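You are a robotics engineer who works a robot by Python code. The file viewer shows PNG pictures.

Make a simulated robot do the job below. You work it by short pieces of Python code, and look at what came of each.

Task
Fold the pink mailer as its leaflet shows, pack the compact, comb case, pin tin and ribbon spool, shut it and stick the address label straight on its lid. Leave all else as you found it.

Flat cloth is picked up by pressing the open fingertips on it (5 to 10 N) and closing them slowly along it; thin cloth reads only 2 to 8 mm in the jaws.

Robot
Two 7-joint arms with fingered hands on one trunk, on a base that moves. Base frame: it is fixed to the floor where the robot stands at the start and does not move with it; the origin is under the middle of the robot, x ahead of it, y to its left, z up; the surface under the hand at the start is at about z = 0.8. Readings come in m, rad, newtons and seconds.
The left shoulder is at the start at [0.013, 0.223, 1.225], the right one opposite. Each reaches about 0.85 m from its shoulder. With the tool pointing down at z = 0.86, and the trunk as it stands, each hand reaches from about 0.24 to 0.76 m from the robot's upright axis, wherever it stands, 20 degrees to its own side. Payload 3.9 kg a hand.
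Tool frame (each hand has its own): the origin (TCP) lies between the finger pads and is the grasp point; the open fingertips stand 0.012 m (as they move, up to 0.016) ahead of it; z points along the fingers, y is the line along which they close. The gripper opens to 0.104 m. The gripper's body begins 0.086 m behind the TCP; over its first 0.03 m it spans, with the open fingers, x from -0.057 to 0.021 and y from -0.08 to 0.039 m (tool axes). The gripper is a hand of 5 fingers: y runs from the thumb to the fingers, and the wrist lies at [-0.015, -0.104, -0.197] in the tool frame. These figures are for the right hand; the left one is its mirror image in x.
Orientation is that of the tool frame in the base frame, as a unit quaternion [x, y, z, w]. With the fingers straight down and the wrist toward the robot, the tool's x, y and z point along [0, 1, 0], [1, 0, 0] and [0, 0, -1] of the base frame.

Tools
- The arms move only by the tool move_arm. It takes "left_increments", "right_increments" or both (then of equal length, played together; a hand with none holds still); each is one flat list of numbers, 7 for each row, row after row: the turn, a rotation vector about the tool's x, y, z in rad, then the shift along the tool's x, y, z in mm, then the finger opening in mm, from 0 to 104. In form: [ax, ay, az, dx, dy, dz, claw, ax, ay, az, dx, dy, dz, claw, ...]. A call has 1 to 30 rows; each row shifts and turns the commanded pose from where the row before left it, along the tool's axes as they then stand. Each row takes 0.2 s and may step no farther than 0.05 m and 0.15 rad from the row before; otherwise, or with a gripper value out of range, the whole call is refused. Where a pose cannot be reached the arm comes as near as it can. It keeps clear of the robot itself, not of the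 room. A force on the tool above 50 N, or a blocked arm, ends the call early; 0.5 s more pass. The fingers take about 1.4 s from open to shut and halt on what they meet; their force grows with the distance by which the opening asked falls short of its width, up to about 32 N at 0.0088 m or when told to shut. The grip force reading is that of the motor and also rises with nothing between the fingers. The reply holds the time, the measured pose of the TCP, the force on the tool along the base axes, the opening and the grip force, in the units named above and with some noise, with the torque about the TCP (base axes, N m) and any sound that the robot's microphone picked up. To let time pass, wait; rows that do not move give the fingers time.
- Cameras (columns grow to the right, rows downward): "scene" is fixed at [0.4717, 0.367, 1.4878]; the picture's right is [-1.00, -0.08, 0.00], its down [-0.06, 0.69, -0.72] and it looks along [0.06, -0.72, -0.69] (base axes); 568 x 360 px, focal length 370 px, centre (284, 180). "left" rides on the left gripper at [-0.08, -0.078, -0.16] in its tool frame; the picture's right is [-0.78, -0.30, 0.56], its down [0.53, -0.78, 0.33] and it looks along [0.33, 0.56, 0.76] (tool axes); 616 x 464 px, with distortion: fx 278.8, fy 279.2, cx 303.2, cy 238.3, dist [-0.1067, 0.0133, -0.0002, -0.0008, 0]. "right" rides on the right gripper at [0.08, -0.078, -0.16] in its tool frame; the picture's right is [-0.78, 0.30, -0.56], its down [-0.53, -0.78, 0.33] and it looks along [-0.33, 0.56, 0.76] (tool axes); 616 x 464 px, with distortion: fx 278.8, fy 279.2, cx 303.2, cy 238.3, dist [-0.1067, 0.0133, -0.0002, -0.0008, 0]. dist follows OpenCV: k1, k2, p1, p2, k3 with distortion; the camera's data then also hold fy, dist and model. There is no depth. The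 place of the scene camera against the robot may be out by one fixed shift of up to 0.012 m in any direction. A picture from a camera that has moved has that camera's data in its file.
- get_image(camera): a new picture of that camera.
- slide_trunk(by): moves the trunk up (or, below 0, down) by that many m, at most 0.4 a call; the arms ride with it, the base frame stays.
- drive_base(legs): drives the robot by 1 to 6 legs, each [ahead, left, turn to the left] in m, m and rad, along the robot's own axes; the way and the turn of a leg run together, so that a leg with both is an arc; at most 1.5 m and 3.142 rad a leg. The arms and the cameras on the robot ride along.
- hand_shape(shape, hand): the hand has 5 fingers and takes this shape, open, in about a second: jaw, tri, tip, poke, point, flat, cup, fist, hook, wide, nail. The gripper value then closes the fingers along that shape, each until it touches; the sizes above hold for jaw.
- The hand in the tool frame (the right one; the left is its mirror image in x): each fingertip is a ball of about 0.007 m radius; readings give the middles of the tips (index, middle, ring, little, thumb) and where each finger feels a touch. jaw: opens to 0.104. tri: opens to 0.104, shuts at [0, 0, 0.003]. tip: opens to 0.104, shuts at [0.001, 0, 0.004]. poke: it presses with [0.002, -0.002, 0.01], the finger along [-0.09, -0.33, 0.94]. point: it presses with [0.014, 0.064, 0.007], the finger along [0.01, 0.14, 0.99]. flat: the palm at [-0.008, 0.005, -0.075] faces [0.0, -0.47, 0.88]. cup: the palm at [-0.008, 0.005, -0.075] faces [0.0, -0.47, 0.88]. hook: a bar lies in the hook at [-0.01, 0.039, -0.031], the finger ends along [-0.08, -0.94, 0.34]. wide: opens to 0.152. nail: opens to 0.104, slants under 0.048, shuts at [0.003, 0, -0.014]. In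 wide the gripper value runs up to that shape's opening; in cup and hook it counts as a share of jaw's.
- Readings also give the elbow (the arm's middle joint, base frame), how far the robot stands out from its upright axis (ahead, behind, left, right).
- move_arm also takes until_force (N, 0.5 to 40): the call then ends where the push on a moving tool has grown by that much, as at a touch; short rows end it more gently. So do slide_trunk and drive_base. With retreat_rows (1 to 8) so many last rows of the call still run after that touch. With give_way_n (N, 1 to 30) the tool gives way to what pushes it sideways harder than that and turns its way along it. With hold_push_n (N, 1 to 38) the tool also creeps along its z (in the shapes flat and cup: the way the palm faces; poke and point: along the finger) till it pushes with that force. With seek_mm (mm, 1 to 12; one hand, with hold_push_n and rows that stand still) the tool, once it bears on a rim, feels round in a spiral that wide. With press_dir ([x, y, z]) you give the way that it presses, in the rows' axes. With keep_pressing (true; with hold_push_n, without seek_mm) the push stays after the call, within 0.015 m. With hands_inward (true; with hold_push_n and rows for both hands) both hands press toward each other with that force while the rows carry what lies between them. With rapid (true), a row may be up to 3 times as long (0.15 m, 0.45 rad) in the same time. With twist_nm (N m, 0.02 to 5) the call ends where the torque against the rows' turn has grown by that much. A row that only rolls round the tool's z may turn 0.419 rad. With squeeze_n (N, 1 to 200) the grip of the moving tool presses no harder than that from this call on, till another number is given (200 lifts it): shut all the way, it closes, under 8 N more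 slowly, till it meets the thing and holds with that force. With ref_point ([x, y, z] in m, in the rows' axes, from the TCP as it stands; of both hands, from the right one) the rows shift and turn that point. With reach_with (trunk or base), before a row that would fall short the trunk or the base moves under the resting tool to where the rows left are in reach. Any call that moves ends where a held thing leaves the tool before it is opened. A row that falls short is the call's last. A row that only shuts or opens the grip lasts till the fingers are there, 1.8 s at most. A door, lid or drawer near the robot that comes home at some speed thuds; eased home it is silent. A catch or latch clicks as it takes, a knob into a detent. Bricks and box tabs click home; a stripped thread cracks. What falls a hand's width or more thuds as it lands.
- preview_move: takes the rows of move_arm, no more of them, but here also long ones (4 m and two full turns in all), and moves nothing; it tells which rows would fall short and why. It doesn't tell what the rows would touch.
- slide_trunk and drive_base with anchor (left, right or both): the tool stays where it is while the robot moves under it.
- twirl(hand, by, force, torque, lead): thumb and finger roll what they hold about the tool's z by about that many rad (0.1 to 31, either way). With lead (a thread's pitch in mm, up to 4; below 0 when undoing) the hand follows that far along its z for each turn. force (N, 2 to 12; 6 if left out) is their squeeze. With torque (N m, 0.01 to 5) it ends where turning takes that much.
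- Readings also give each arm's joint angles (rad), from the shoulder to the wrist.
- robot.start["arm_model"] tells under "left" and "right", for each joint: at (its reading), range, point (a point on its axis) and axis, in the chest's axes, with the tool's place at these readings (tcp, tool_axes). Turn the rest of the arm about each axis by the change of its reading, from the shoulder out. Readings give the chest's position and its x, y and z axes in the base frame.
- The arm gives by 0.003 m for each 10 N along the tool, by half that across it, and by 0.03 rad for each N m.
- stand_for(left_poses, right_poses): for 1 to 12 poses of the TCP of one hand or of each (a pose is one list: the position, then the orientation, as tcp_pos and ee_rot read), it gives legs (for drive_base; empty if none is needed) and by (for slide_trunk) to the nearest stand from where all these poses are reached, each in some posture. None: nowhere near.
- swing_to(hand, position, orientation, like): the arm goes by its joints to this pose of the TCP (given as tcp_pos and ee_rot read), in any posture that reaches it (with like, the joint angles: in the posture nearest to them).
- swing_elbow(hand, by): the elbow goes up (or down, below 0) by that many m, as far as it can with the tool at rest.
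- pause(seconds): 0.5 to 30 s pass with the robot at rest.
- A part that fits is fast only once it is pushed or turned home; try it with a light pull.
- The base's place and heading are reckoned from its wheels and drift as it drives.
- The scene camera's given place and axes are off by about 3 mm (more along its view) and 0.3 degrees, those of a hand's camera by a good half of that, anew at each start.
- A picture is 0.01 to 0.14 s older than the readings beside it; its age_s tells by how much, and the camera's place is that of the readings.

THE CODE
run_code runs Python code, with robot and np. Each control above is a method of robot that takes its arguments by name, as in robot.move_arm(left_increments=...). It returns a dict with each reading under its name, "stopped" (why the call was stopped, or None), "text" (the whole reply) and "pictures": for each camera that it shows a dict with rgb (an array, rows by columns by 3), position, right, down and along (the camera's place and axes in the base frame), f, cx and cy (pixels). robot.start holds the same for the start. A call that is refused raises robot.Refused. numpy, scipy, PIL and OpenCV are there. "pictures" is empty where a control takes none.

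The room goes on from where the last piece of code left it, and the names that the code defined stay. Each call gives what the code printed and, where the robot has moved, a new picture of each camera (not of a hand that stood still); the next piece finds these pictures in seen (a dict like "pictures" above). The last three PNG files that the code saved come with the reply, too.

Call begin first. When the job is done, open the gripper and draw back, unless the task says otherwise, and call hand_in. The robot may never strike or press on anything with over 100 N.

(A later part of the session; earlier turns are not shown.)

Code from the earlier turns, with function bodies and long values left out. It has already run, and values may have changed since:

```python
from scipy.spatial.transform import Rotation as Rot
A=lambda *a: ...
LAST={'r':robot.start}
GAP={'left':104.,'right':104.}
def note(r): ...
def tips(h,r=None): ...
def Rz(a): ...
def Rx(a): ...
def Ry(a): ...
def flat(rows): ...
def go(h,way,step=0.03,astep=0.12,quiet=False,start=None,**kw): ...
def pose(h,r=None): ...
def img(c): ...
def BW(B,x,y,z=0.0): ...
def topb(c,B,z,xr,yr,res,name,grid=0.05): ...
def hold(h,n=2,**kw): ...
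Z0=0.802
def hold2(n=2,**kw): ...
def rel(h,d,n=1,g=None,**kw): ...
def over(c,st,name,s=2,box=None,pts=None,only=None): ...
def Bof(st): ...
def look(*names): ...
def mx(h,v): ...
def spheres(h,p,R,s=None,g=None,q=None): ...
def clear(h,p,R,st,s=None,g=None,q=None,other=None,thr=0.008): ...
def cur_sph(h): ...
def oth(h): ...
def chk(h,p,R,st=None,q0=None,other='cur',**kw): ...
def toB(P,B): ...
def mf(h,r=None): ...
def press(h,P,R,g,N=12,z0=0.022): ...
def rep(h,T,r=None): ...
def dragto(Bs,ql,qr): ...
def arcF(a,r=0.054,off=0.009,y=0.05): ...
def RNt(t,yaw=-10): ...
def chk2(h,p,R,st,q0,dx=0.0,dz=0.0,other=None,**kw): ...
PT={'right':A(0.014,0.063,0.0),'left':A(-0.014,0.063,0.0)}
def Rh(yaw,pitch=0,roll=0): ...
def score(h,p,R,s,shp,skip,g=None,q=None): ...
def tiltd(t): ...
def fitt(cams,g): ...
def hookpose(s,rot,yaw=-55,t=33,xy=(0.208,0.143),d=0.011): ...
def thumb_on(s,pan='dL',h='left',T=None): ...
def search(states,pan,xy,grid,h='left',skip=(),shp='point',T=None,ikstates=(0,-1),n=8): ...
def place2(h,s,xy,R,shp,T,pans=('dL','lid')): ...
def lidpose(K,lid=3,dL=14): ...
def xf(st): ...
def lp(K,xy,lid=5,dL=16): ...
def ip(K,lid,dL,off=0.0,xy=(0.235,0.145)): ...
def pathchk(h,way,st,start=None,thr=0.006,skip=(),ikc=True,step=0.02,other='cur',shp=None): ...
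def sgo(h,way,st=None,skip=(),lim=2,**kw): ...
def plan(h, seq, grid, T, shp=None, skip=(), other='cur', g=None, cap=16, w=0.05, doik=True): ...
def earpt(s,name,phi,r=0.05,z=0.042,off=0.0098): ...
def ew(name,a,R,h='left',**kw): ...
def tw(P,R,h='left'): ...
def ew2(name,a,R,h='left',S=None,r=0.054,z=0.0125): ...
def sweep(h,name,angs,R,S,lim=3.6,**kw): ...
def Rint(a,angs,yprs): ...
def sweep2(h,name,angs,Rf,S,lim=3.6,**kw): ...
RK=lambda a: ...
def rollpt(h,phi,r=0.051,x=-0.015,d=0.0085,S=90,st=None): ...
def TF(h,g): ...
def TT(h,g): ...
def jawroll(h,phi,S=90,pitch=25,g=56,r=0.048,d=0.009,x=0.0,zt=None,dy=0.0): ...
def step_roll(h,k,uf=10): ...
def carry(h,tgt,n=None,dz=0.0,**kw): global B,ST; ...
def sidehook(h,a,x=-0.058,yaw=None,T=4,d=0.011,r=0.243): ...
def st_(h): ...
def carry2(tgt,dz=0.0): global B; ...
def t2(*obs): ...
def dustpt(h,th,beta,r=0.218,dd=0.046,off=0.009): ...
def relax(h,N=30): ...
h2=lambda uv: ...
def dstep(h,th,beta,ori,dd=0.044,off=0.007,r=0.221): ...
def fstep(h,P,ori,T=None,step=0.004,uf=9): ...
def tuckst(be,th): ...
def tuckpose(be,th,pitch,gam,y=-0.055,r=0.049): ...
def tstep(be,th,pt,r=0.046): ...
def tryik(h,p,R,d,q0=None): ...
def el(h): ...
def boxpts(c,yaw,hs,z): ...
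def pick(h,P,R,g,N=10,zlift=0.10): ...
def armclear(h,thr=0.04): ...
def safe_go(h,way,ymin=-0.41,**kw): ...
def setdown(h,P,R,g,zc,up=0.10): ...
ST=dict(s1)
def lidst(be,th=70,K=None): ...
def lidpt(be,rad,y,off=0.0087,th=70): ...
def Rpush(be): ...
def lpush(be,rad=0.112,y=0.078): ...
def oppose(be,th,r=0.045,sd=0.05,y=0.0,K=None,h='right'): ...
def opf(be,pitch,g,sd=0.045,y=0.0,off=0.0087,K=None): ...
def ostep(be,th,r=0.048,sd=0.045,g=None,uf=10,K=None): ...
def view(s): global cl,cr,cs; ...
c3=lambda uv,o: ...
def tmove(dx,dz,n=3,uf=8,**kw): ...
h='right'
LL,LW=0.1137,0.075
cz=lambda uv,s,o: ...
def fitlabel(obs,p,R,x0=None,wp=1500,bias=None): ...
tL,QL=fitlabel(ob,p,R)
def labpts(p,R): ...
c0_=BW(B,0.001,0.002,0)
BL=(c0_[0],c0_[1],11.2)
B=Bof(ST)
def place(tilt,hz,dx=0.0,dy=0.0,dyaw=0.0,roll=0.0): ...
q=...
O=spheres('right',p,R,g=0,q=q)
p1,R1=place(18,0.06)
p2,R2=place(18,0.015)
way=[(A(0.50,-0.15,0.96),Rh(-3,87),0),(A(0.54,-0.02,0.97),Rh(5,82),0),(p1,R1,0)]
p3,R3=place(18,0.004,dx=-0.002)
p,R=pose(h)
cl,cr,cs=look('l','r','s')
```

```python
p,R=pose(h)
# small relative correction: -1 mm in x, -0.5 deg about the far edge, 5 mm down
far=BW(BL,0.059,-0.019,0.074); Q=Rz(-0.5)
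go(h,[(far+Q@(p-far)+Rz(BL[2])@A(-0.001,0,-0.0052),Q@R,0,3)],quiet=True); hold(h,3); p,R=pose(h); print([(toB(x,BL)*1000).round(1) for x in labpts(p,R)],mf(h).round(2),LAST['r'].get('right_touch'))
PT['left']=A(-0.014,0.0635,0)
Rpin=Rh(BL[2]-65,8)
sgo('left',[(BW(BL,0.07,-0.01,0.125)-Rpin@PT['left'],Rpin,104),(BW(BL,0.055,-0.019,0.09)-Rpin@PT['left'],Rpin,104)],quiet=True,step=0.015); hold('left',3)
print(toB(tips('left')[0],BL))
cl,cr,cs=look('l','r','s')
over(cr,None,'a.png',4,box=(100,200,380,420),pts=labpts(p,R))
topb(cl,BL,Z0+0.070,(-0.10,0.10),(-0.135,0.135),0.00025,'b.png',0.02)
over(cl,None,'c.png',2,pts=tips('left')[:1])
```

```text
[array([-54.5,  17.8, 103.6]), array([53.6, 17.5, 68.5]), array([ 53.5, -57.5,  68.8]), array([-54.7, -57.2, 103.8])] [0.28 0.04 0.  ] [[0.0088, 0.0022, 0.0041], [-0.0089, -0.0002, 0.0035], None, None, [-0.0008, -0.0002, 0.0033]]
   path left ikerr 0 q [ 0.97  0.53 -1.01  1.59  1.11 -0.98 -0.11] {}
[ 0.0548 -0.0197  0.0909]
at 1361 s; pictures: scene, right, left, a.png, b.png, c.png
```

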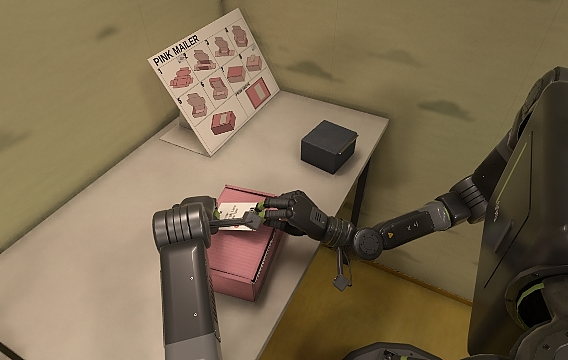

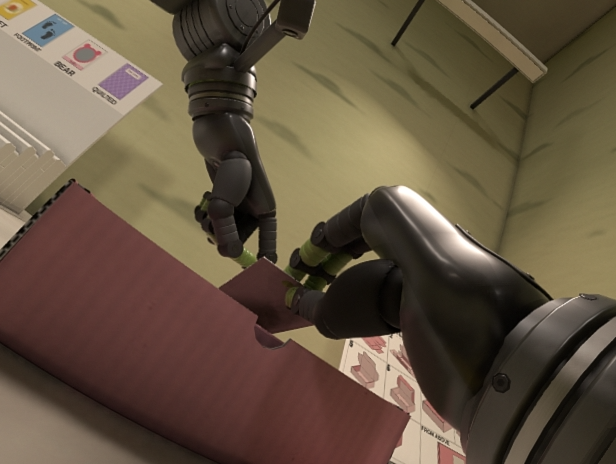

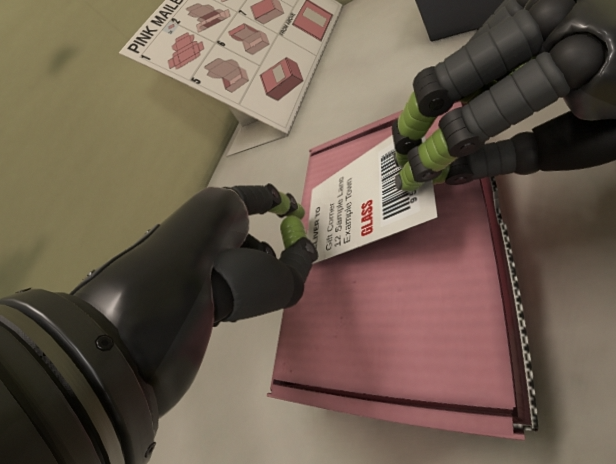

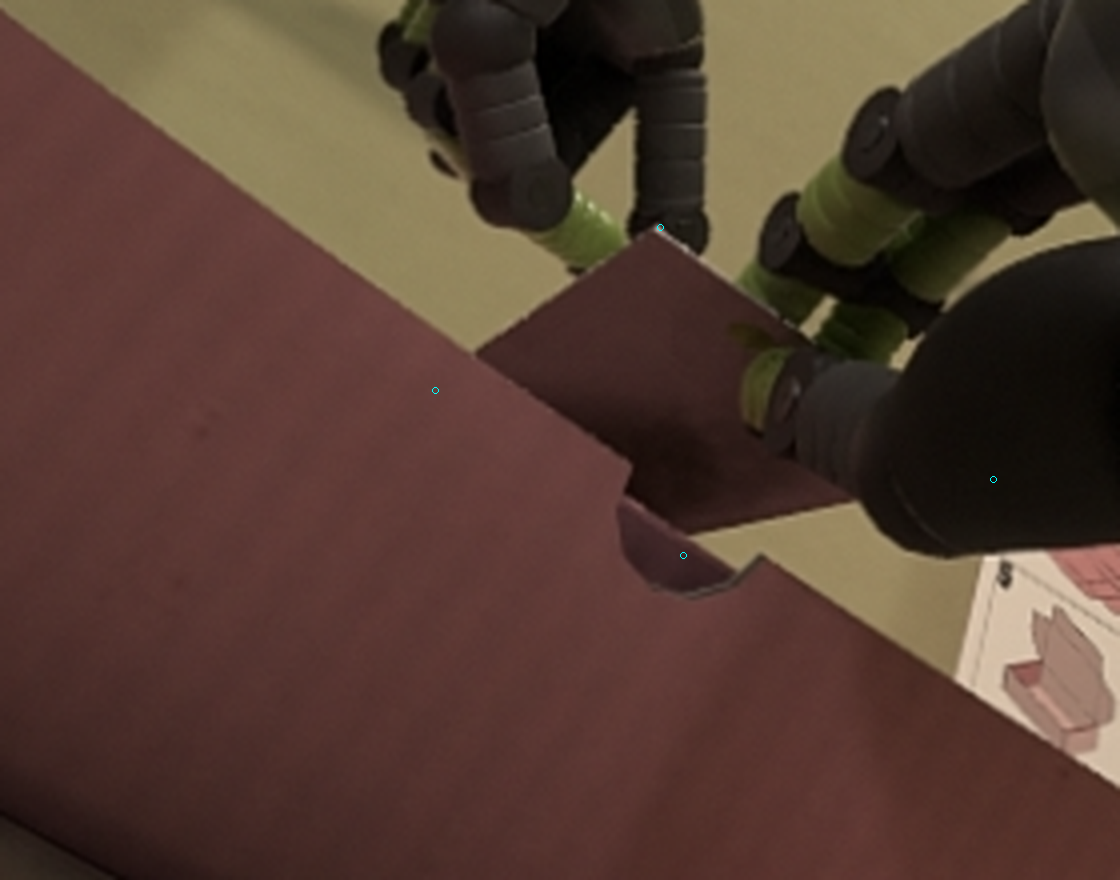

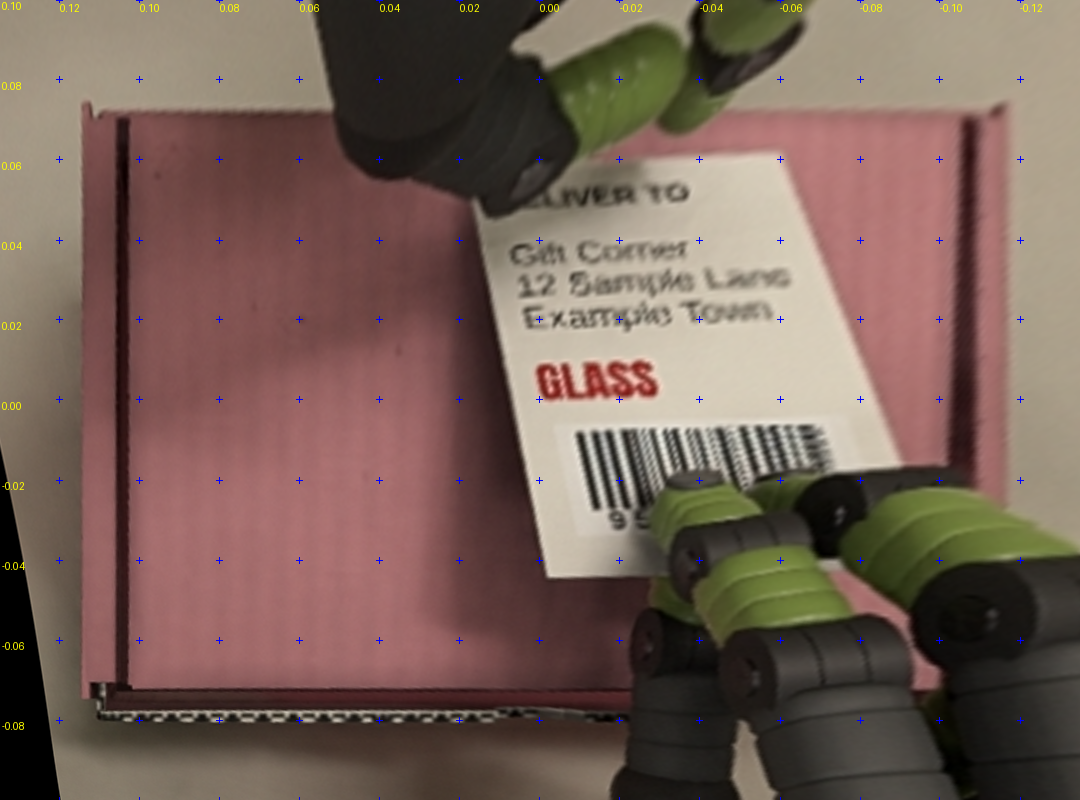

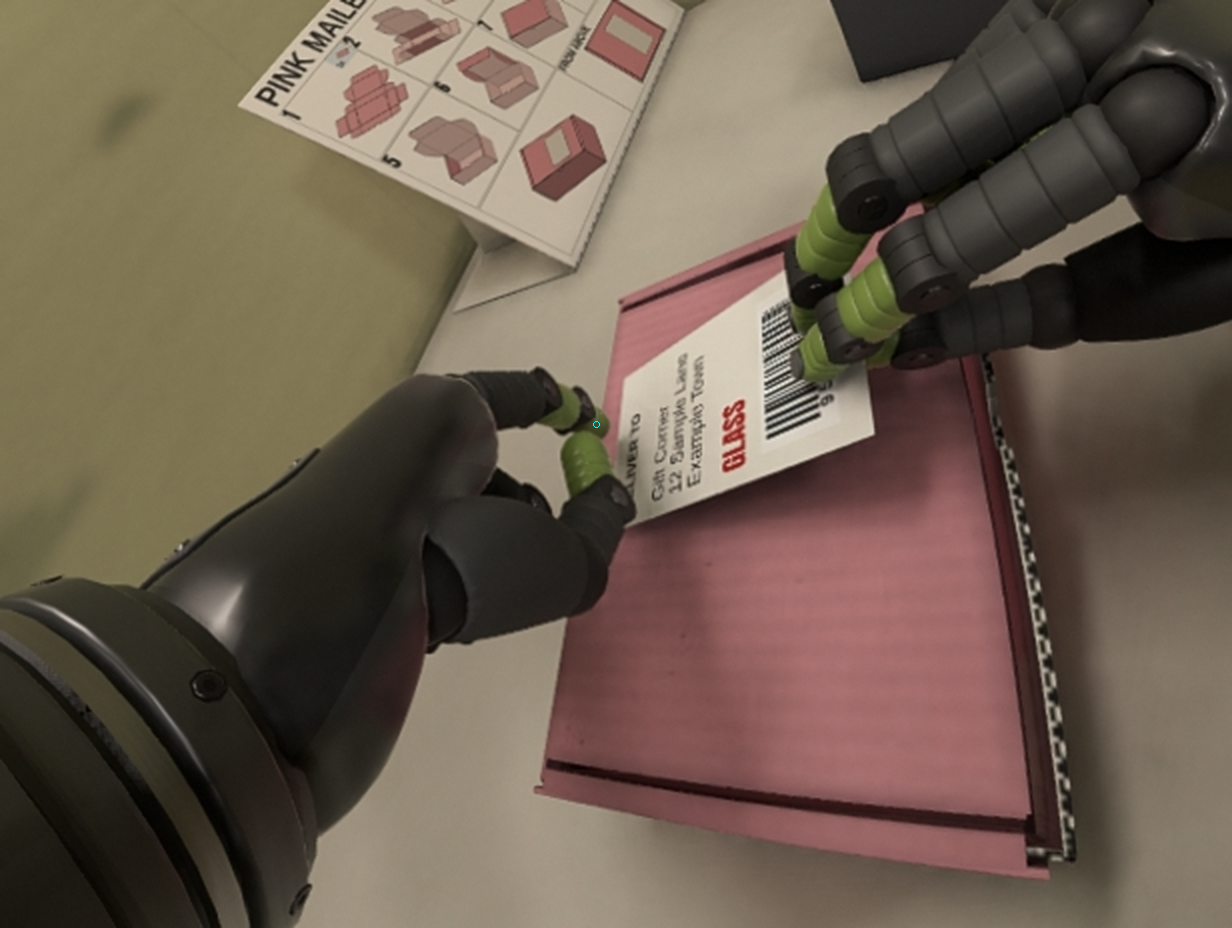

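```python
p,R=pose(h); far=BW(BL,0.059,-0.019,0.070); Q=Rz(-0.7)
go(h,[(p+A(0,0,0.003),R,0,1)],quiet=True)
go(h,[(far+Q@(p-far)+Rz(BL[2])@A(-0.0025,0,0.003),Q@R,0,2)],quiet=True)
go(h,[(far+Q@(p-far)+Rz(BL[2])@A(-0.0025,0,-0.0012),Q@R,0,3)],quiet=True); hold(h,3); p,R=pose(h); print([(toB(x,BL)*1000).round(1) for x in labpts(p,R)],mf(h).round(2))
cl=img('left'); topb(cl,BL,Z0+0.070,(-0.10,0.10),(-0.135,0.135),0.00025,'b.png',0.02)
print(toB(cl['position'],BL))
cr=img('right'); over(cr,None,'a.png',4,box=(100,200,380,420),pts=labpts(p,R))
```

```text
[array([-55.4,  18.9, 103.4]), array([52.8, 17.4, 68.5]), array([ 51.8, -57.6,  68.7]), array([-56.4, -56.1, 103.6])] [ 0.3  -0.21 -0.04]
[-0.0749  0.0989  0.2296]
at 1364 s; pictures: scene, b.png, a.png
```

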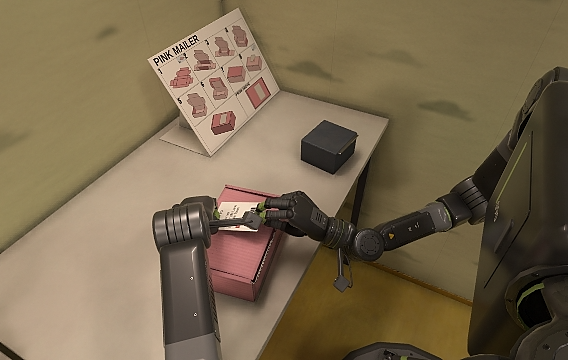

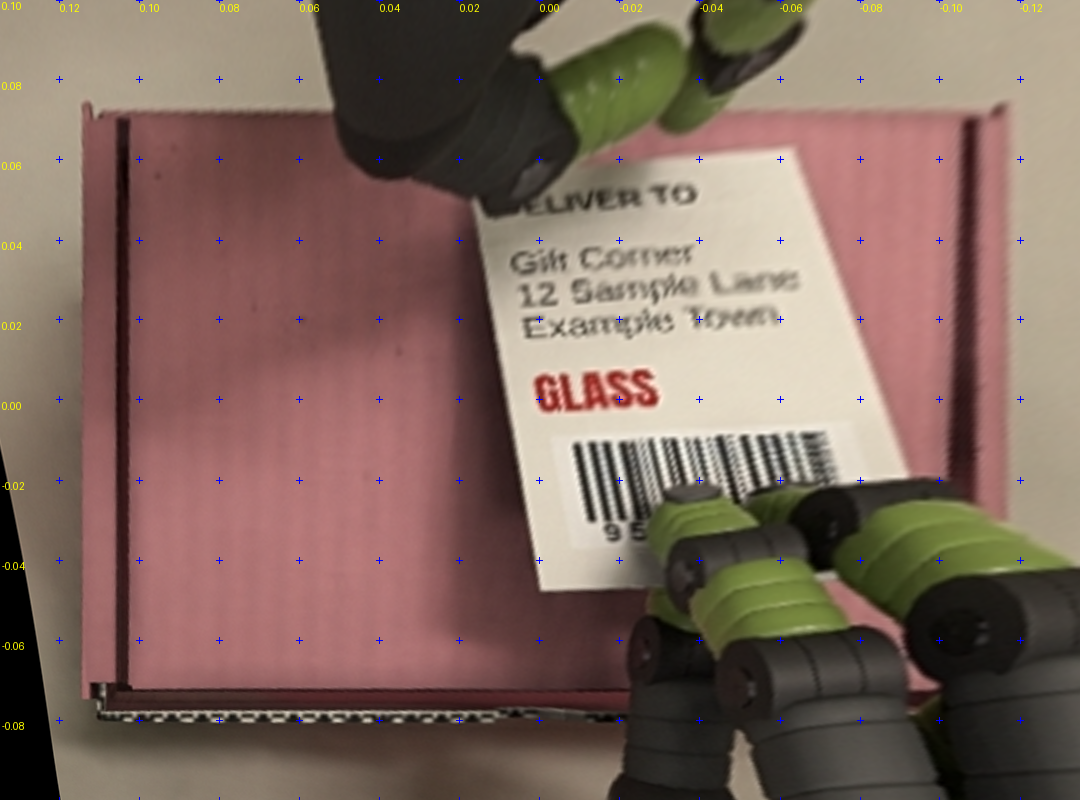

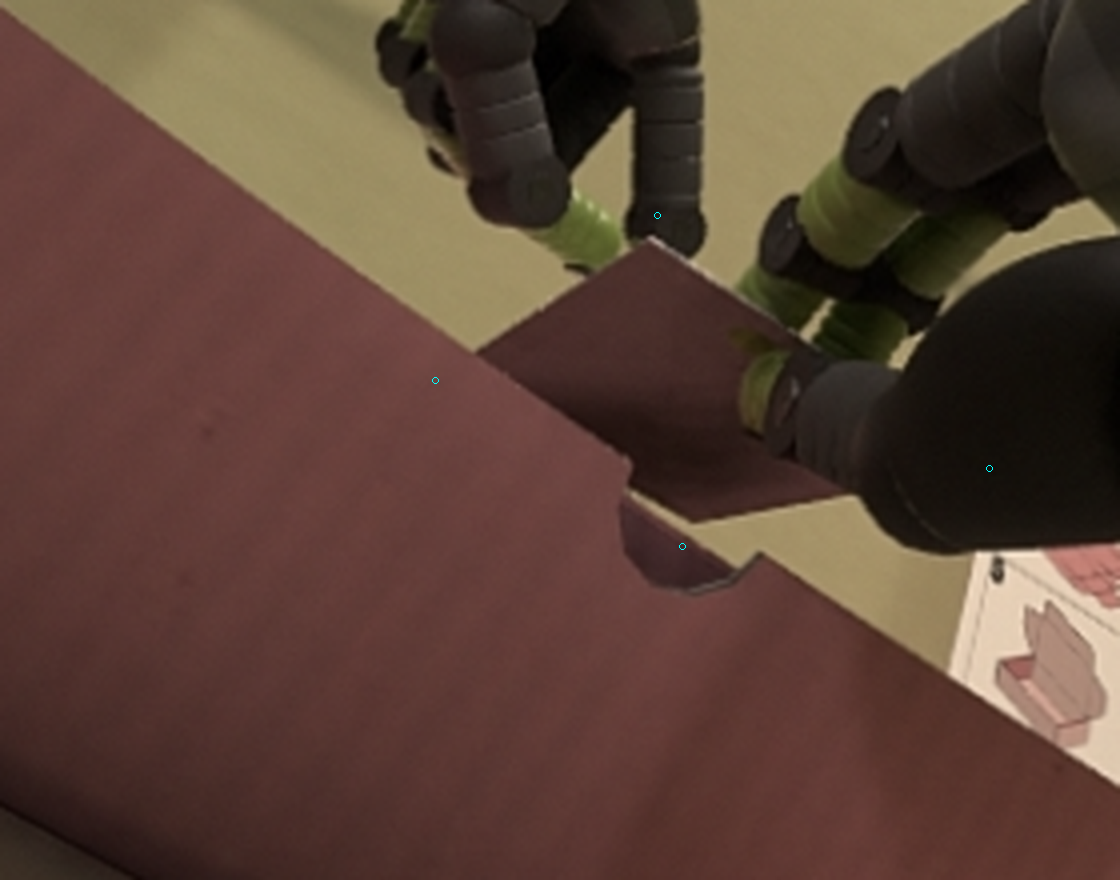

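```python
hl='left'
go(hl,[(BW(BL,0.052,-0.019,0.088)-Rpin@PT['left'],Rpin,104)],quiet=True)
go(hl,[(BW(BL,0.052,-0.019,0.074)-Rpin@PT['left'],Rpin,104)],step=0.0015,quiet=True,until_force=2.0); print(LAST['r']['stopped']); hold2(3)
print(toB(tips(hl)[0],BL),mf(hl).round(1),LAST['r'].get('left_touch'),mf(h).round(1),LAST['r'].get('right_touch'),LAST['r'].get('heard'))
cl,cr,cs=look('l','r','s'); p,R=pose(h)
topb(cl,BL,Z0+0.070,(-0.10,0.10),(-0.135,0.135),0.00025,'b.png',0.02); over(cr,None,'a.png',4,box=(100,200,380,420),pts=labpts(p,R)); over(cs,None,'c.png',6,box=(160,160,330,320))
```

```text
stopped in row 9 (left hand): the force on the tool changed by as much as was asked; the commanded pose now lies on the row's line, as far along as the tool got
[ 0.0523 -0.0196  0.0746] [0.3 0.1 1.6] [[-0.0143, 0.0609, 0.0052], None, None, None, None] [-0.1 -0.1 -0.1] [[0.009, 0.0012, 0.0026], [-0.0078, 0.0, 0.0031], None, None, [-0.0012, 0.0003, 0.0034]] None
at 1369 s; pictures: scene, left, b.png, a.png, c.png
```

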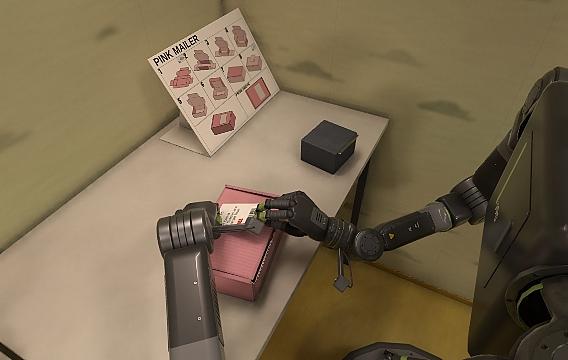

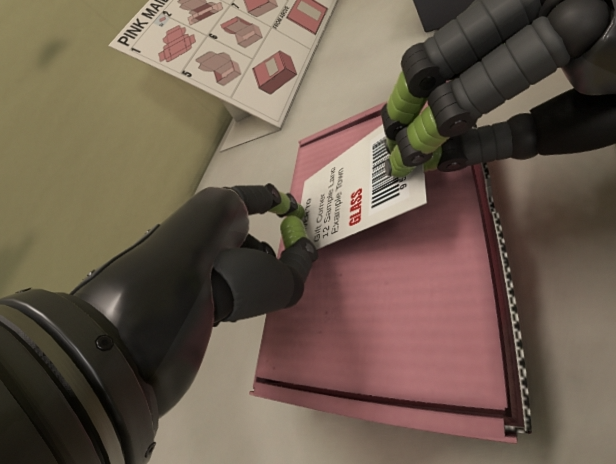

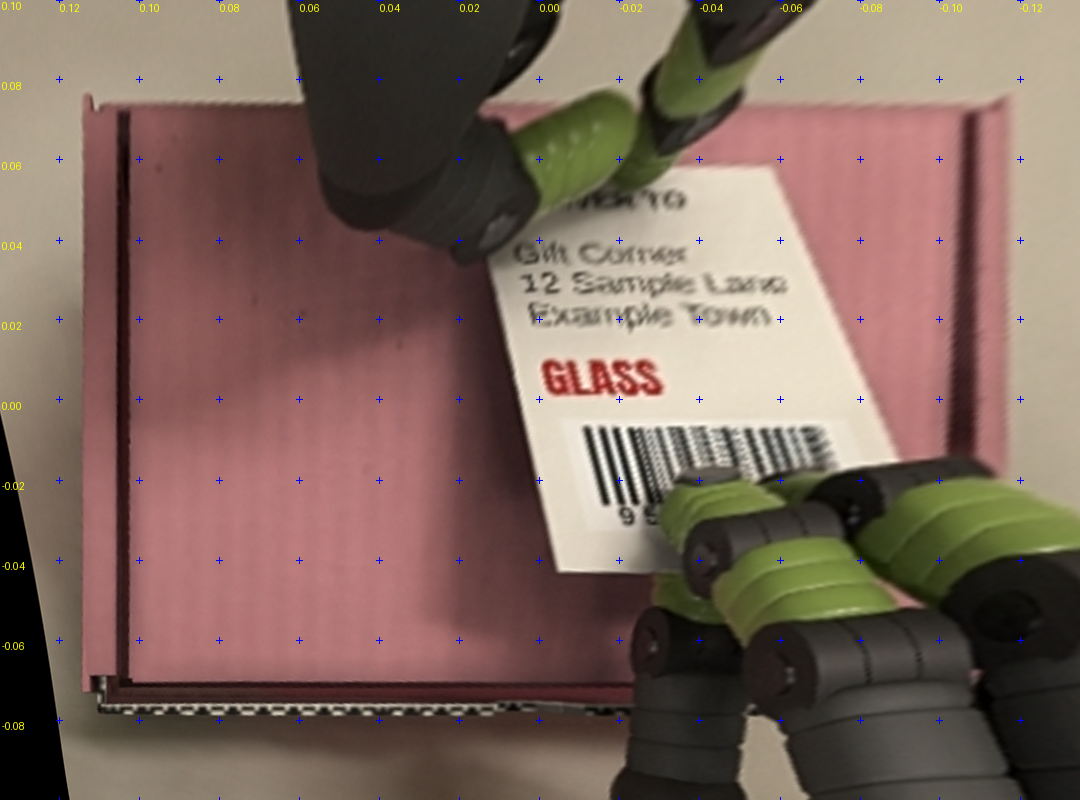

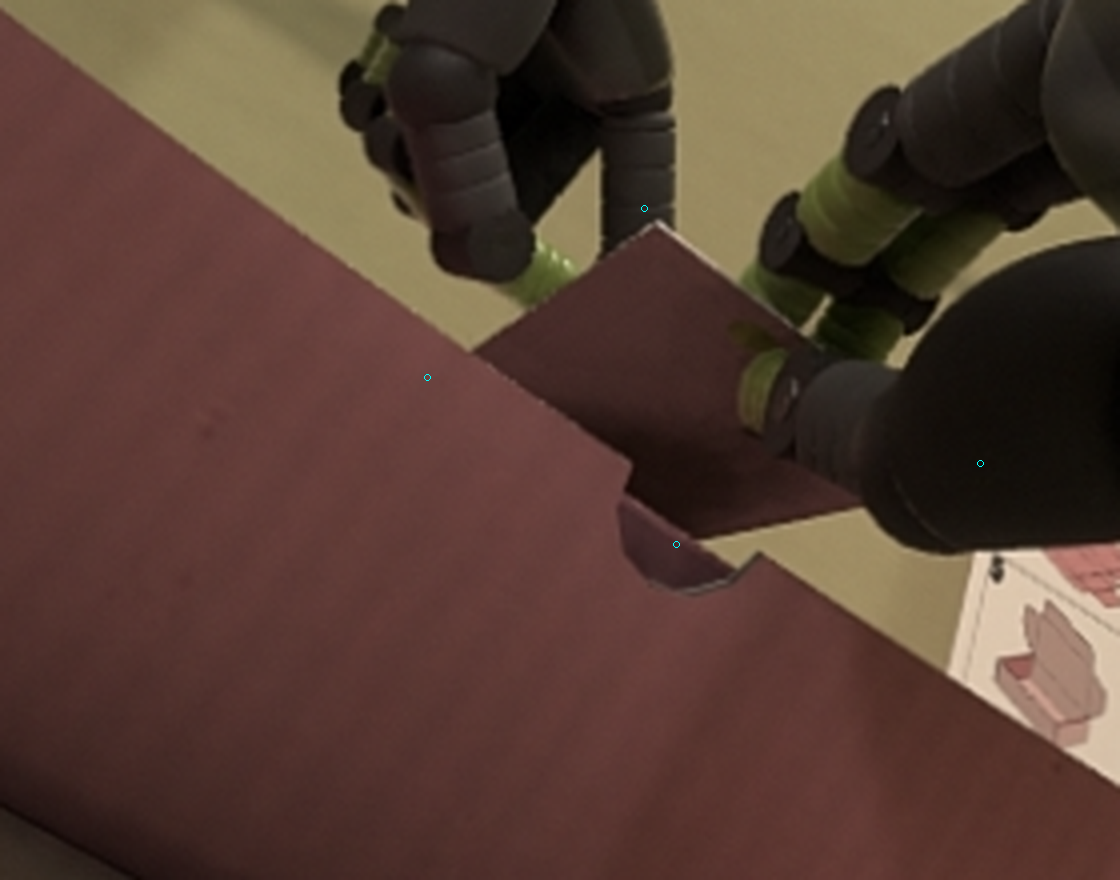

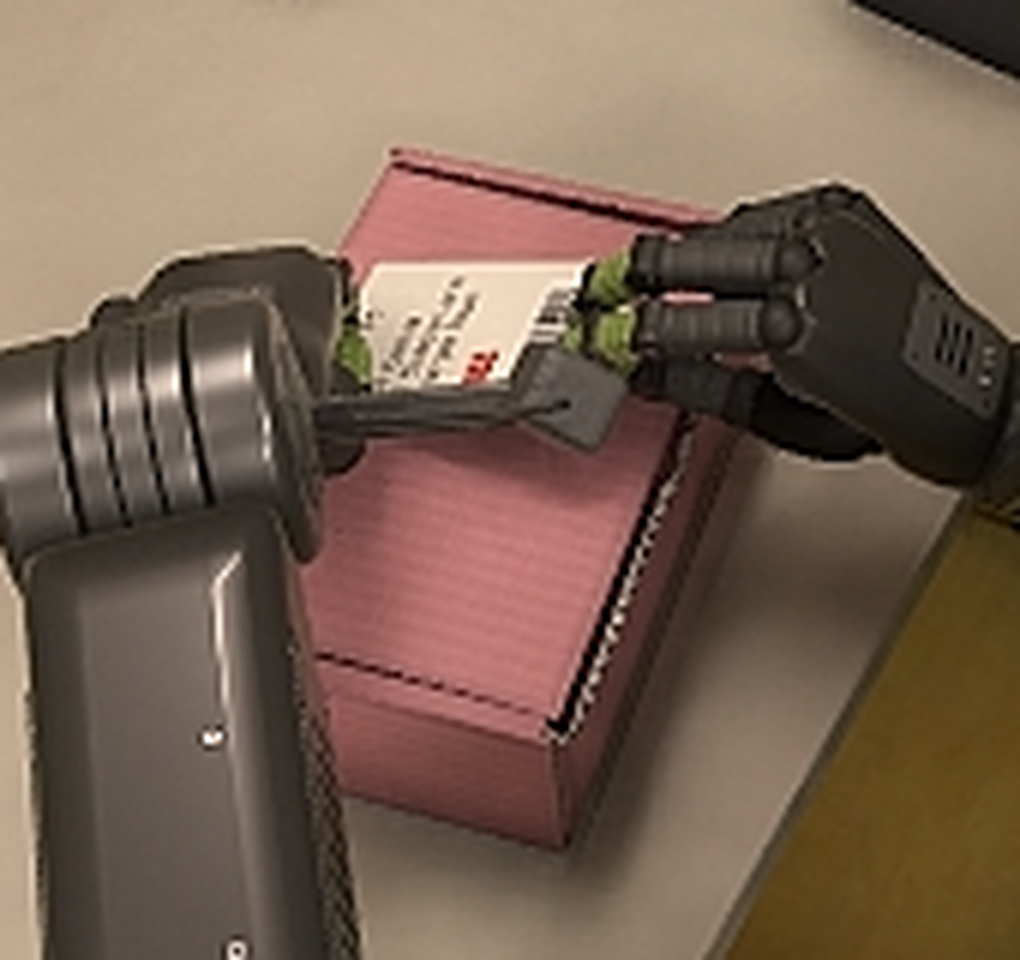

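```python
rel(hl,Rz(BL[2])@A(-0.0005,0,-0.0018),2); hold2(3); print(toB(tips(hl)[0],BL),mf(hl).round(1))
p,R=pose(h); th0=tips(h)[4]; print('thumb',toB(th0,BL))
GAP[h]=18.; note(robot.move_arm(right_increments=flat([[0,0,0,0,2.0,0,6],[0,0,0,0,2.5,0,12],[0,0,0,0,2.5,0,18],[0,0,0,0,0,0,18],[0,0,0,0,0,0,18]])))
hold2(2); print(LAST['r']['stopped'],'thumb',toB(tips(h)[4],BL),mf(h).round(1),LAST['r'].get('right_touch'),mf(hl).round(1))
cl,cr,cs=look('l','r','s')
topb(cl,BL,Z0+0.070,(-0.10,0.10),(-0.135,0.135),0.00025,'b.png',0.02); over(cr,None,'a.png',4,box=(100,200,380,420))
```

```text
[ 0.0523 -0.0197  0.0758] [0.6 0.3 3.6]
thumb [-0.0446 -0.0167  0.0938]
None thumb [-0.046  -0.017   0.0881] [ 0.2  0.3 -0.4] None [0.6 0.5 4.2]
at 1373 s; pictures: scene, right, left, b.png, a.png
```

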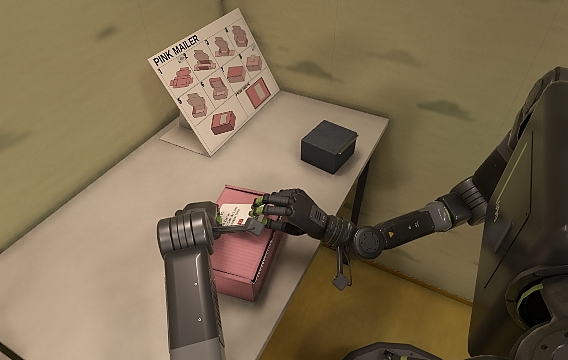

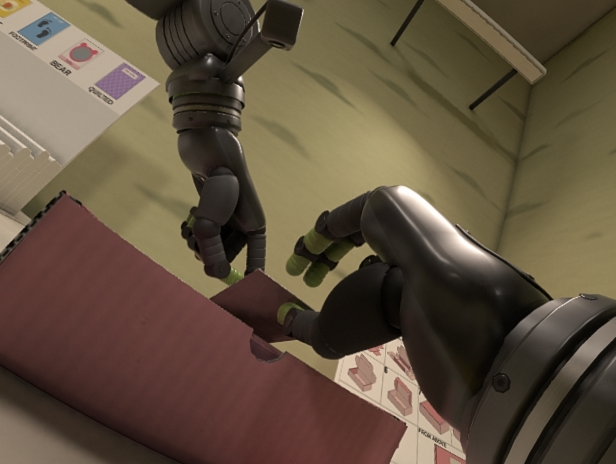

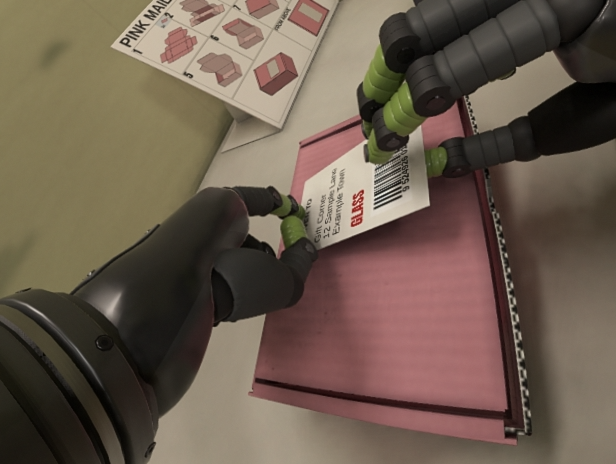

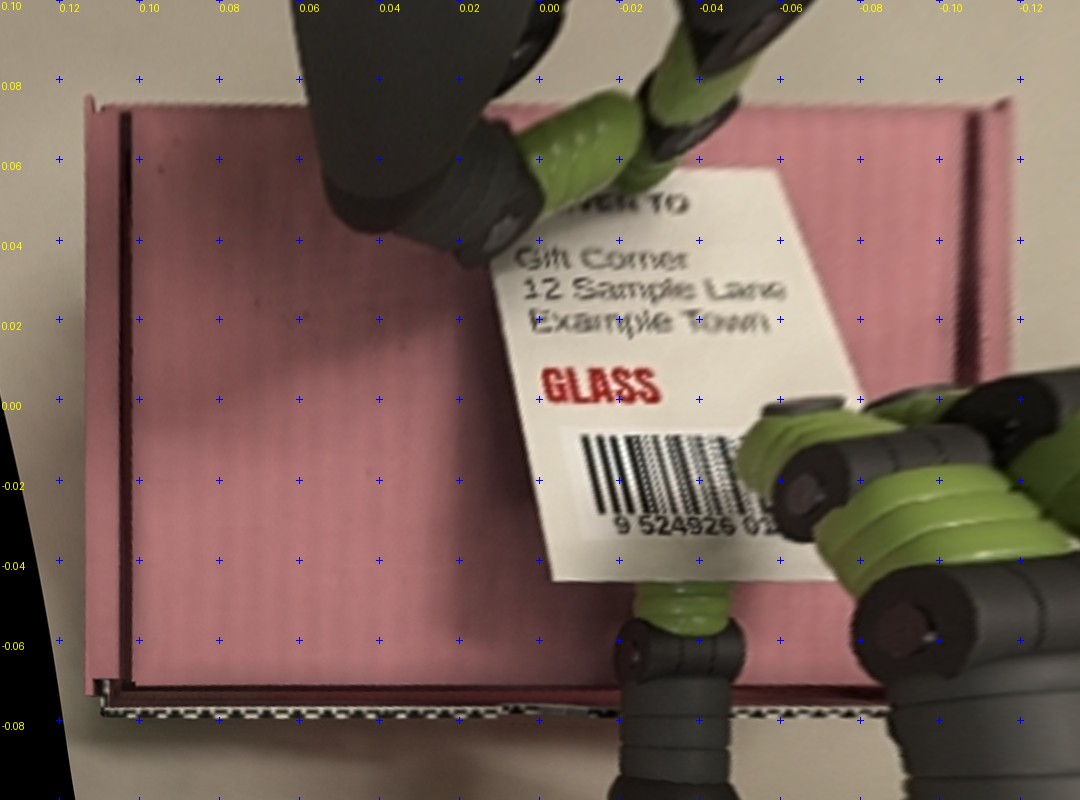

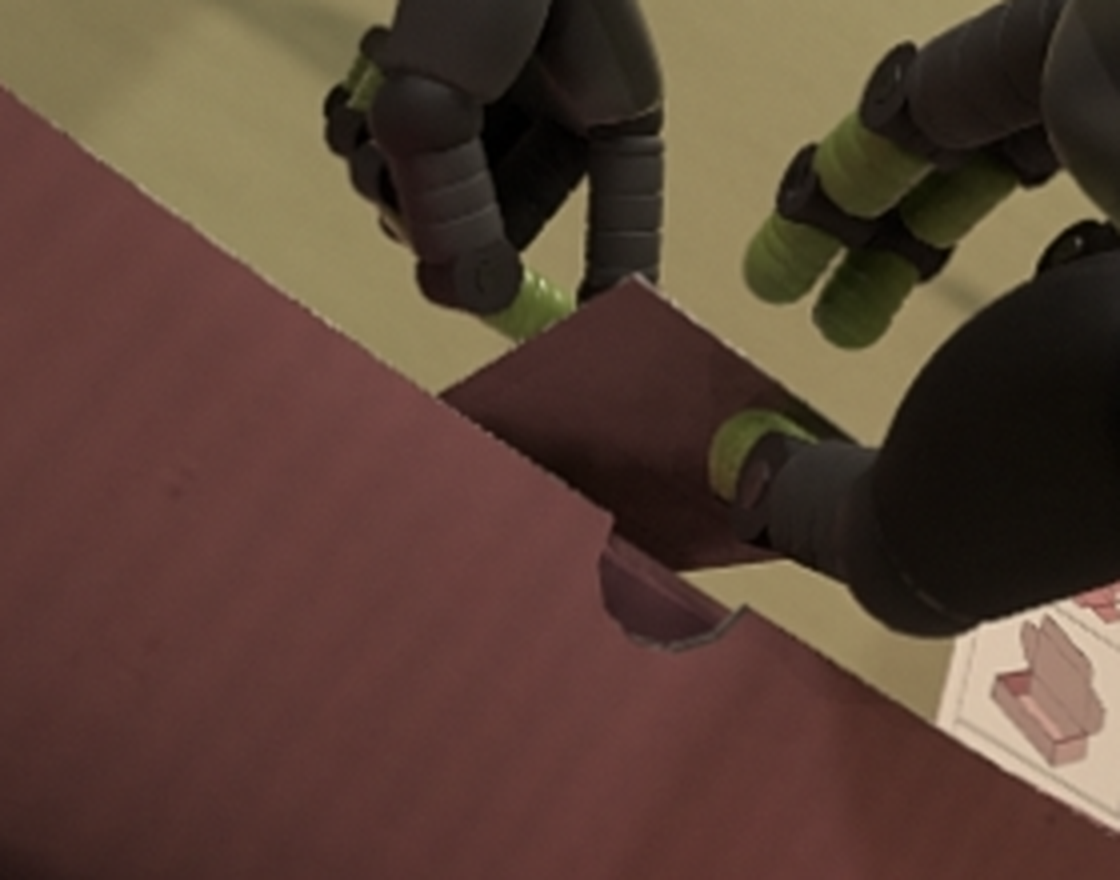

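```python
for i in range(3):
    rel(h,Rz(BL[2])@A(-0.009,0,0.0005),5,until_force=2.5); stp=LAST['r']['stopped']; hd=LAST['r'].get('heard'); hold2(2); print(stp,hd,'thumb',toB(tips(h)[4],BL),mf(h).round(1),LAST['r'].get('right_touch'),mf(hl).round(1))
    if stp: break
cl,cr,cs=look('l','r','s')
topb(cl,BL,Z0+0.068,(-0.10,0.10),(-0.135,0.135),0.00025,'b.png',0.02); over(cr,None,'a.png',4,box=(100,200,380,420))
```

```text
None None thumb [-0.0571 -0.017   0.089 ] [-0.  -0.4 -0.3] None [0.2 0.5 3.5]
None None thumb [-0.0657 -0.018   0.0897] [ 0.1 -0.3  0.3] None [-0.2 -0.   3. ]
None None thumb [-0.075  -0.0173  0.0897] [-0.1 -0.1 -0.3] None [-0.8  0.6  2.8]
at 1379 s; pictures: scene, right, left, b.png, a.png
```

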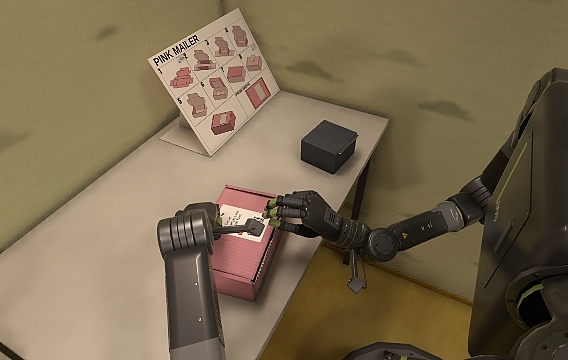

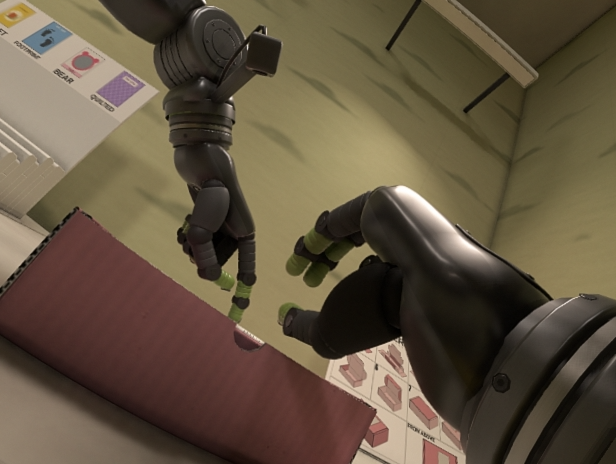

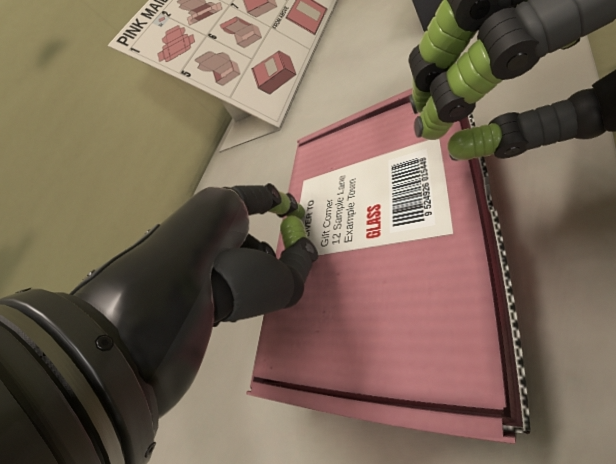

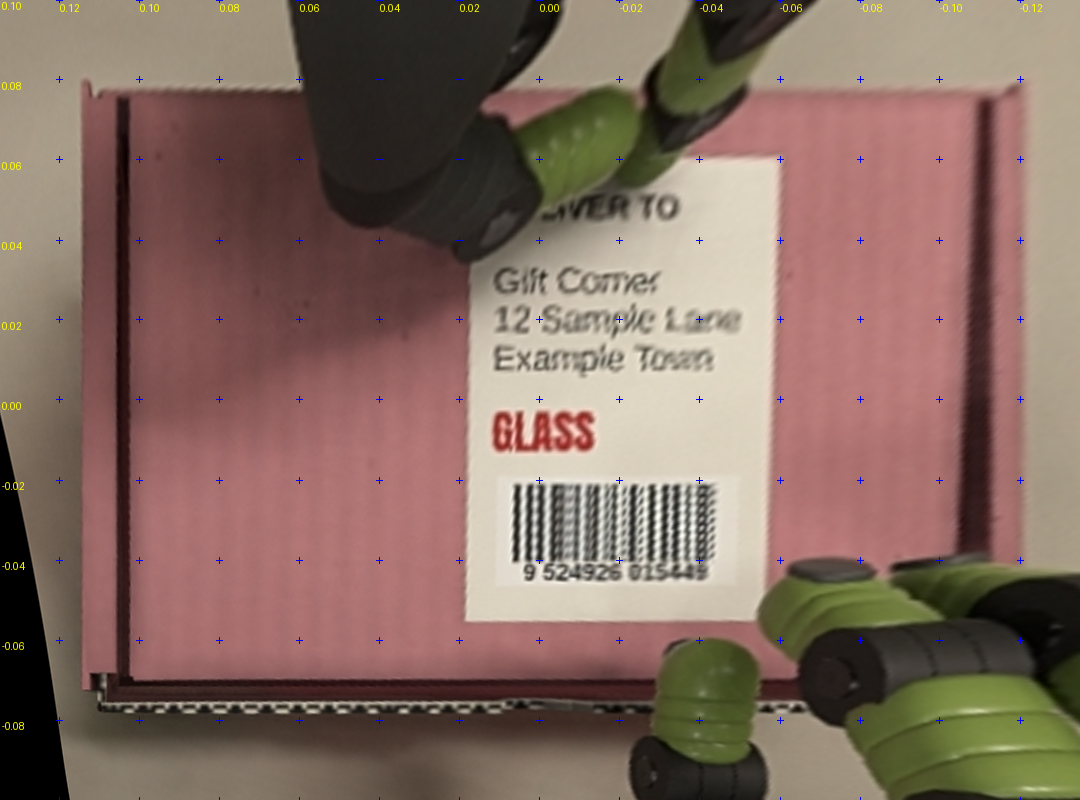

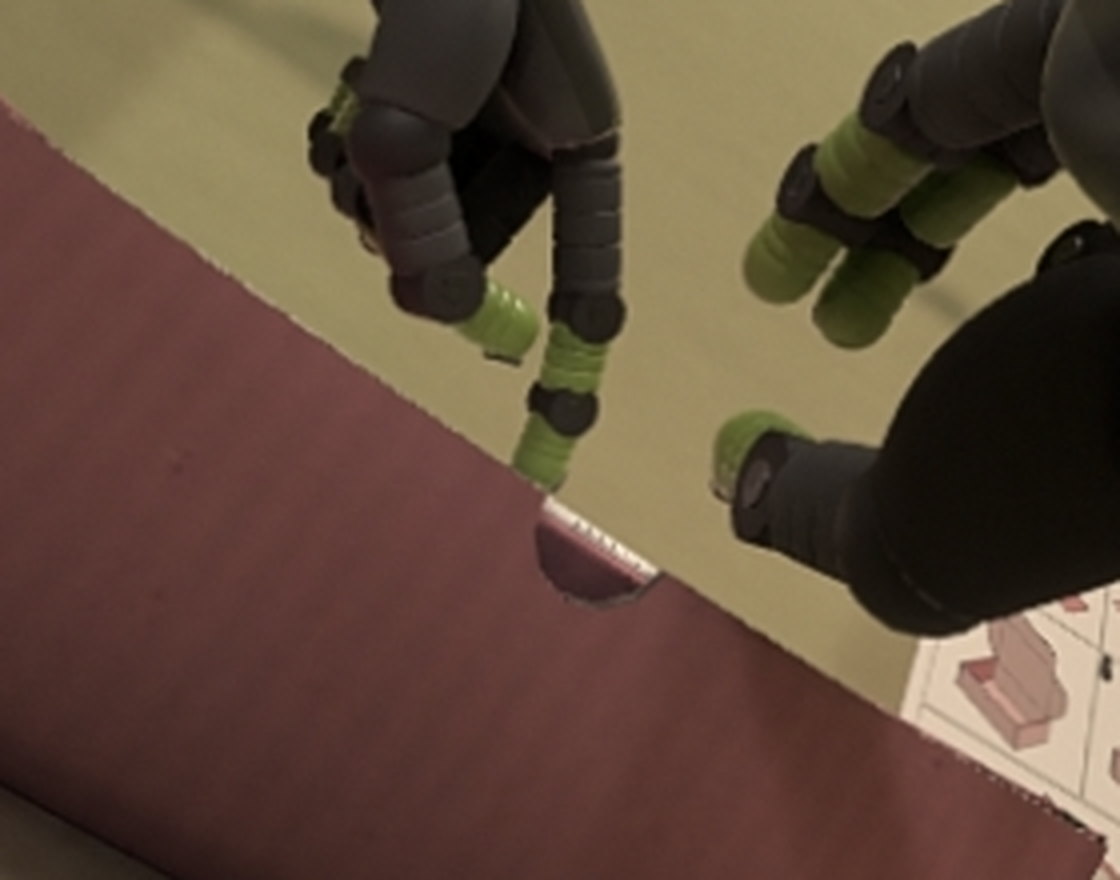

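```python
p,R=pose(h)
sgo(h,[(p+Rz(BL[2])@A(-0.012,0,0.012),R,18),(p+A(-0.01,-0.10,0.05),Rh(10,60),40),(A(0.56,-0.10,0.98),Rh(25,35),60)],quiet=True,lim=0); armclear(h)
def dab(x,y,N=8.0,first=False):
    if not first:
        go(hl,[(BW(BL,x,y,0.088)-Rpin@PT[hl],Rpin,104)],step=0.015,quiet=True)
        go(hl,[(BW(BL,x,y,0.080)-Rpin@PT[hl],Rpin,104)],step=0.004,quiet=True)
        rel(hl,(0,0,-0.012),6,until_force=3)
    hd=[LAST['r'].get('heard')]
    for i in range(6):
        hold(hl,2); F=mf(hl)
        if F[2]>N-0.8: break
        rel(hl,A(F[0]*0.0003,F[1]*0.0003,-min(0.0025,(N-F[2])*0.0006)),1); hd.append(LAST['r'].get('heard'))
    r=note(robot.pause(seconds=1.5)); print((toB(tips(hl)[0],BL)*1000).round(0),mf(hl).round(1),[x for x in hd+[r.get('heard')] if x])
    rel(hl,(0,0,0.018),3)
dab(0.052,-0.019,first=True); dab(0.0,-0.019); dab(-0.042,-0.019)
cl,cr,cs=look('l','r','s')
topb(cl,BL,Z0+0.068,(-0.10,0.10),(-0.135,0.135),0.00025,'b.png',0.02)
```

```text
path right ikerr 0 q [ 0.4   1.37 -0.67  2.32  0.18 -0.48  1.14] {}
   arm [ 0.178 -0.419  1.107] {}
[ 52. -19.  73.] [0.2 0.5 7.4] []
[ -1. -17.  73.] [-0.2  0.5  8. ] []
[-43. -20.  69.] [ 0.2 -0.8  7.8] []
at 1415 s; pictures: scene, right, left, b.png
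```

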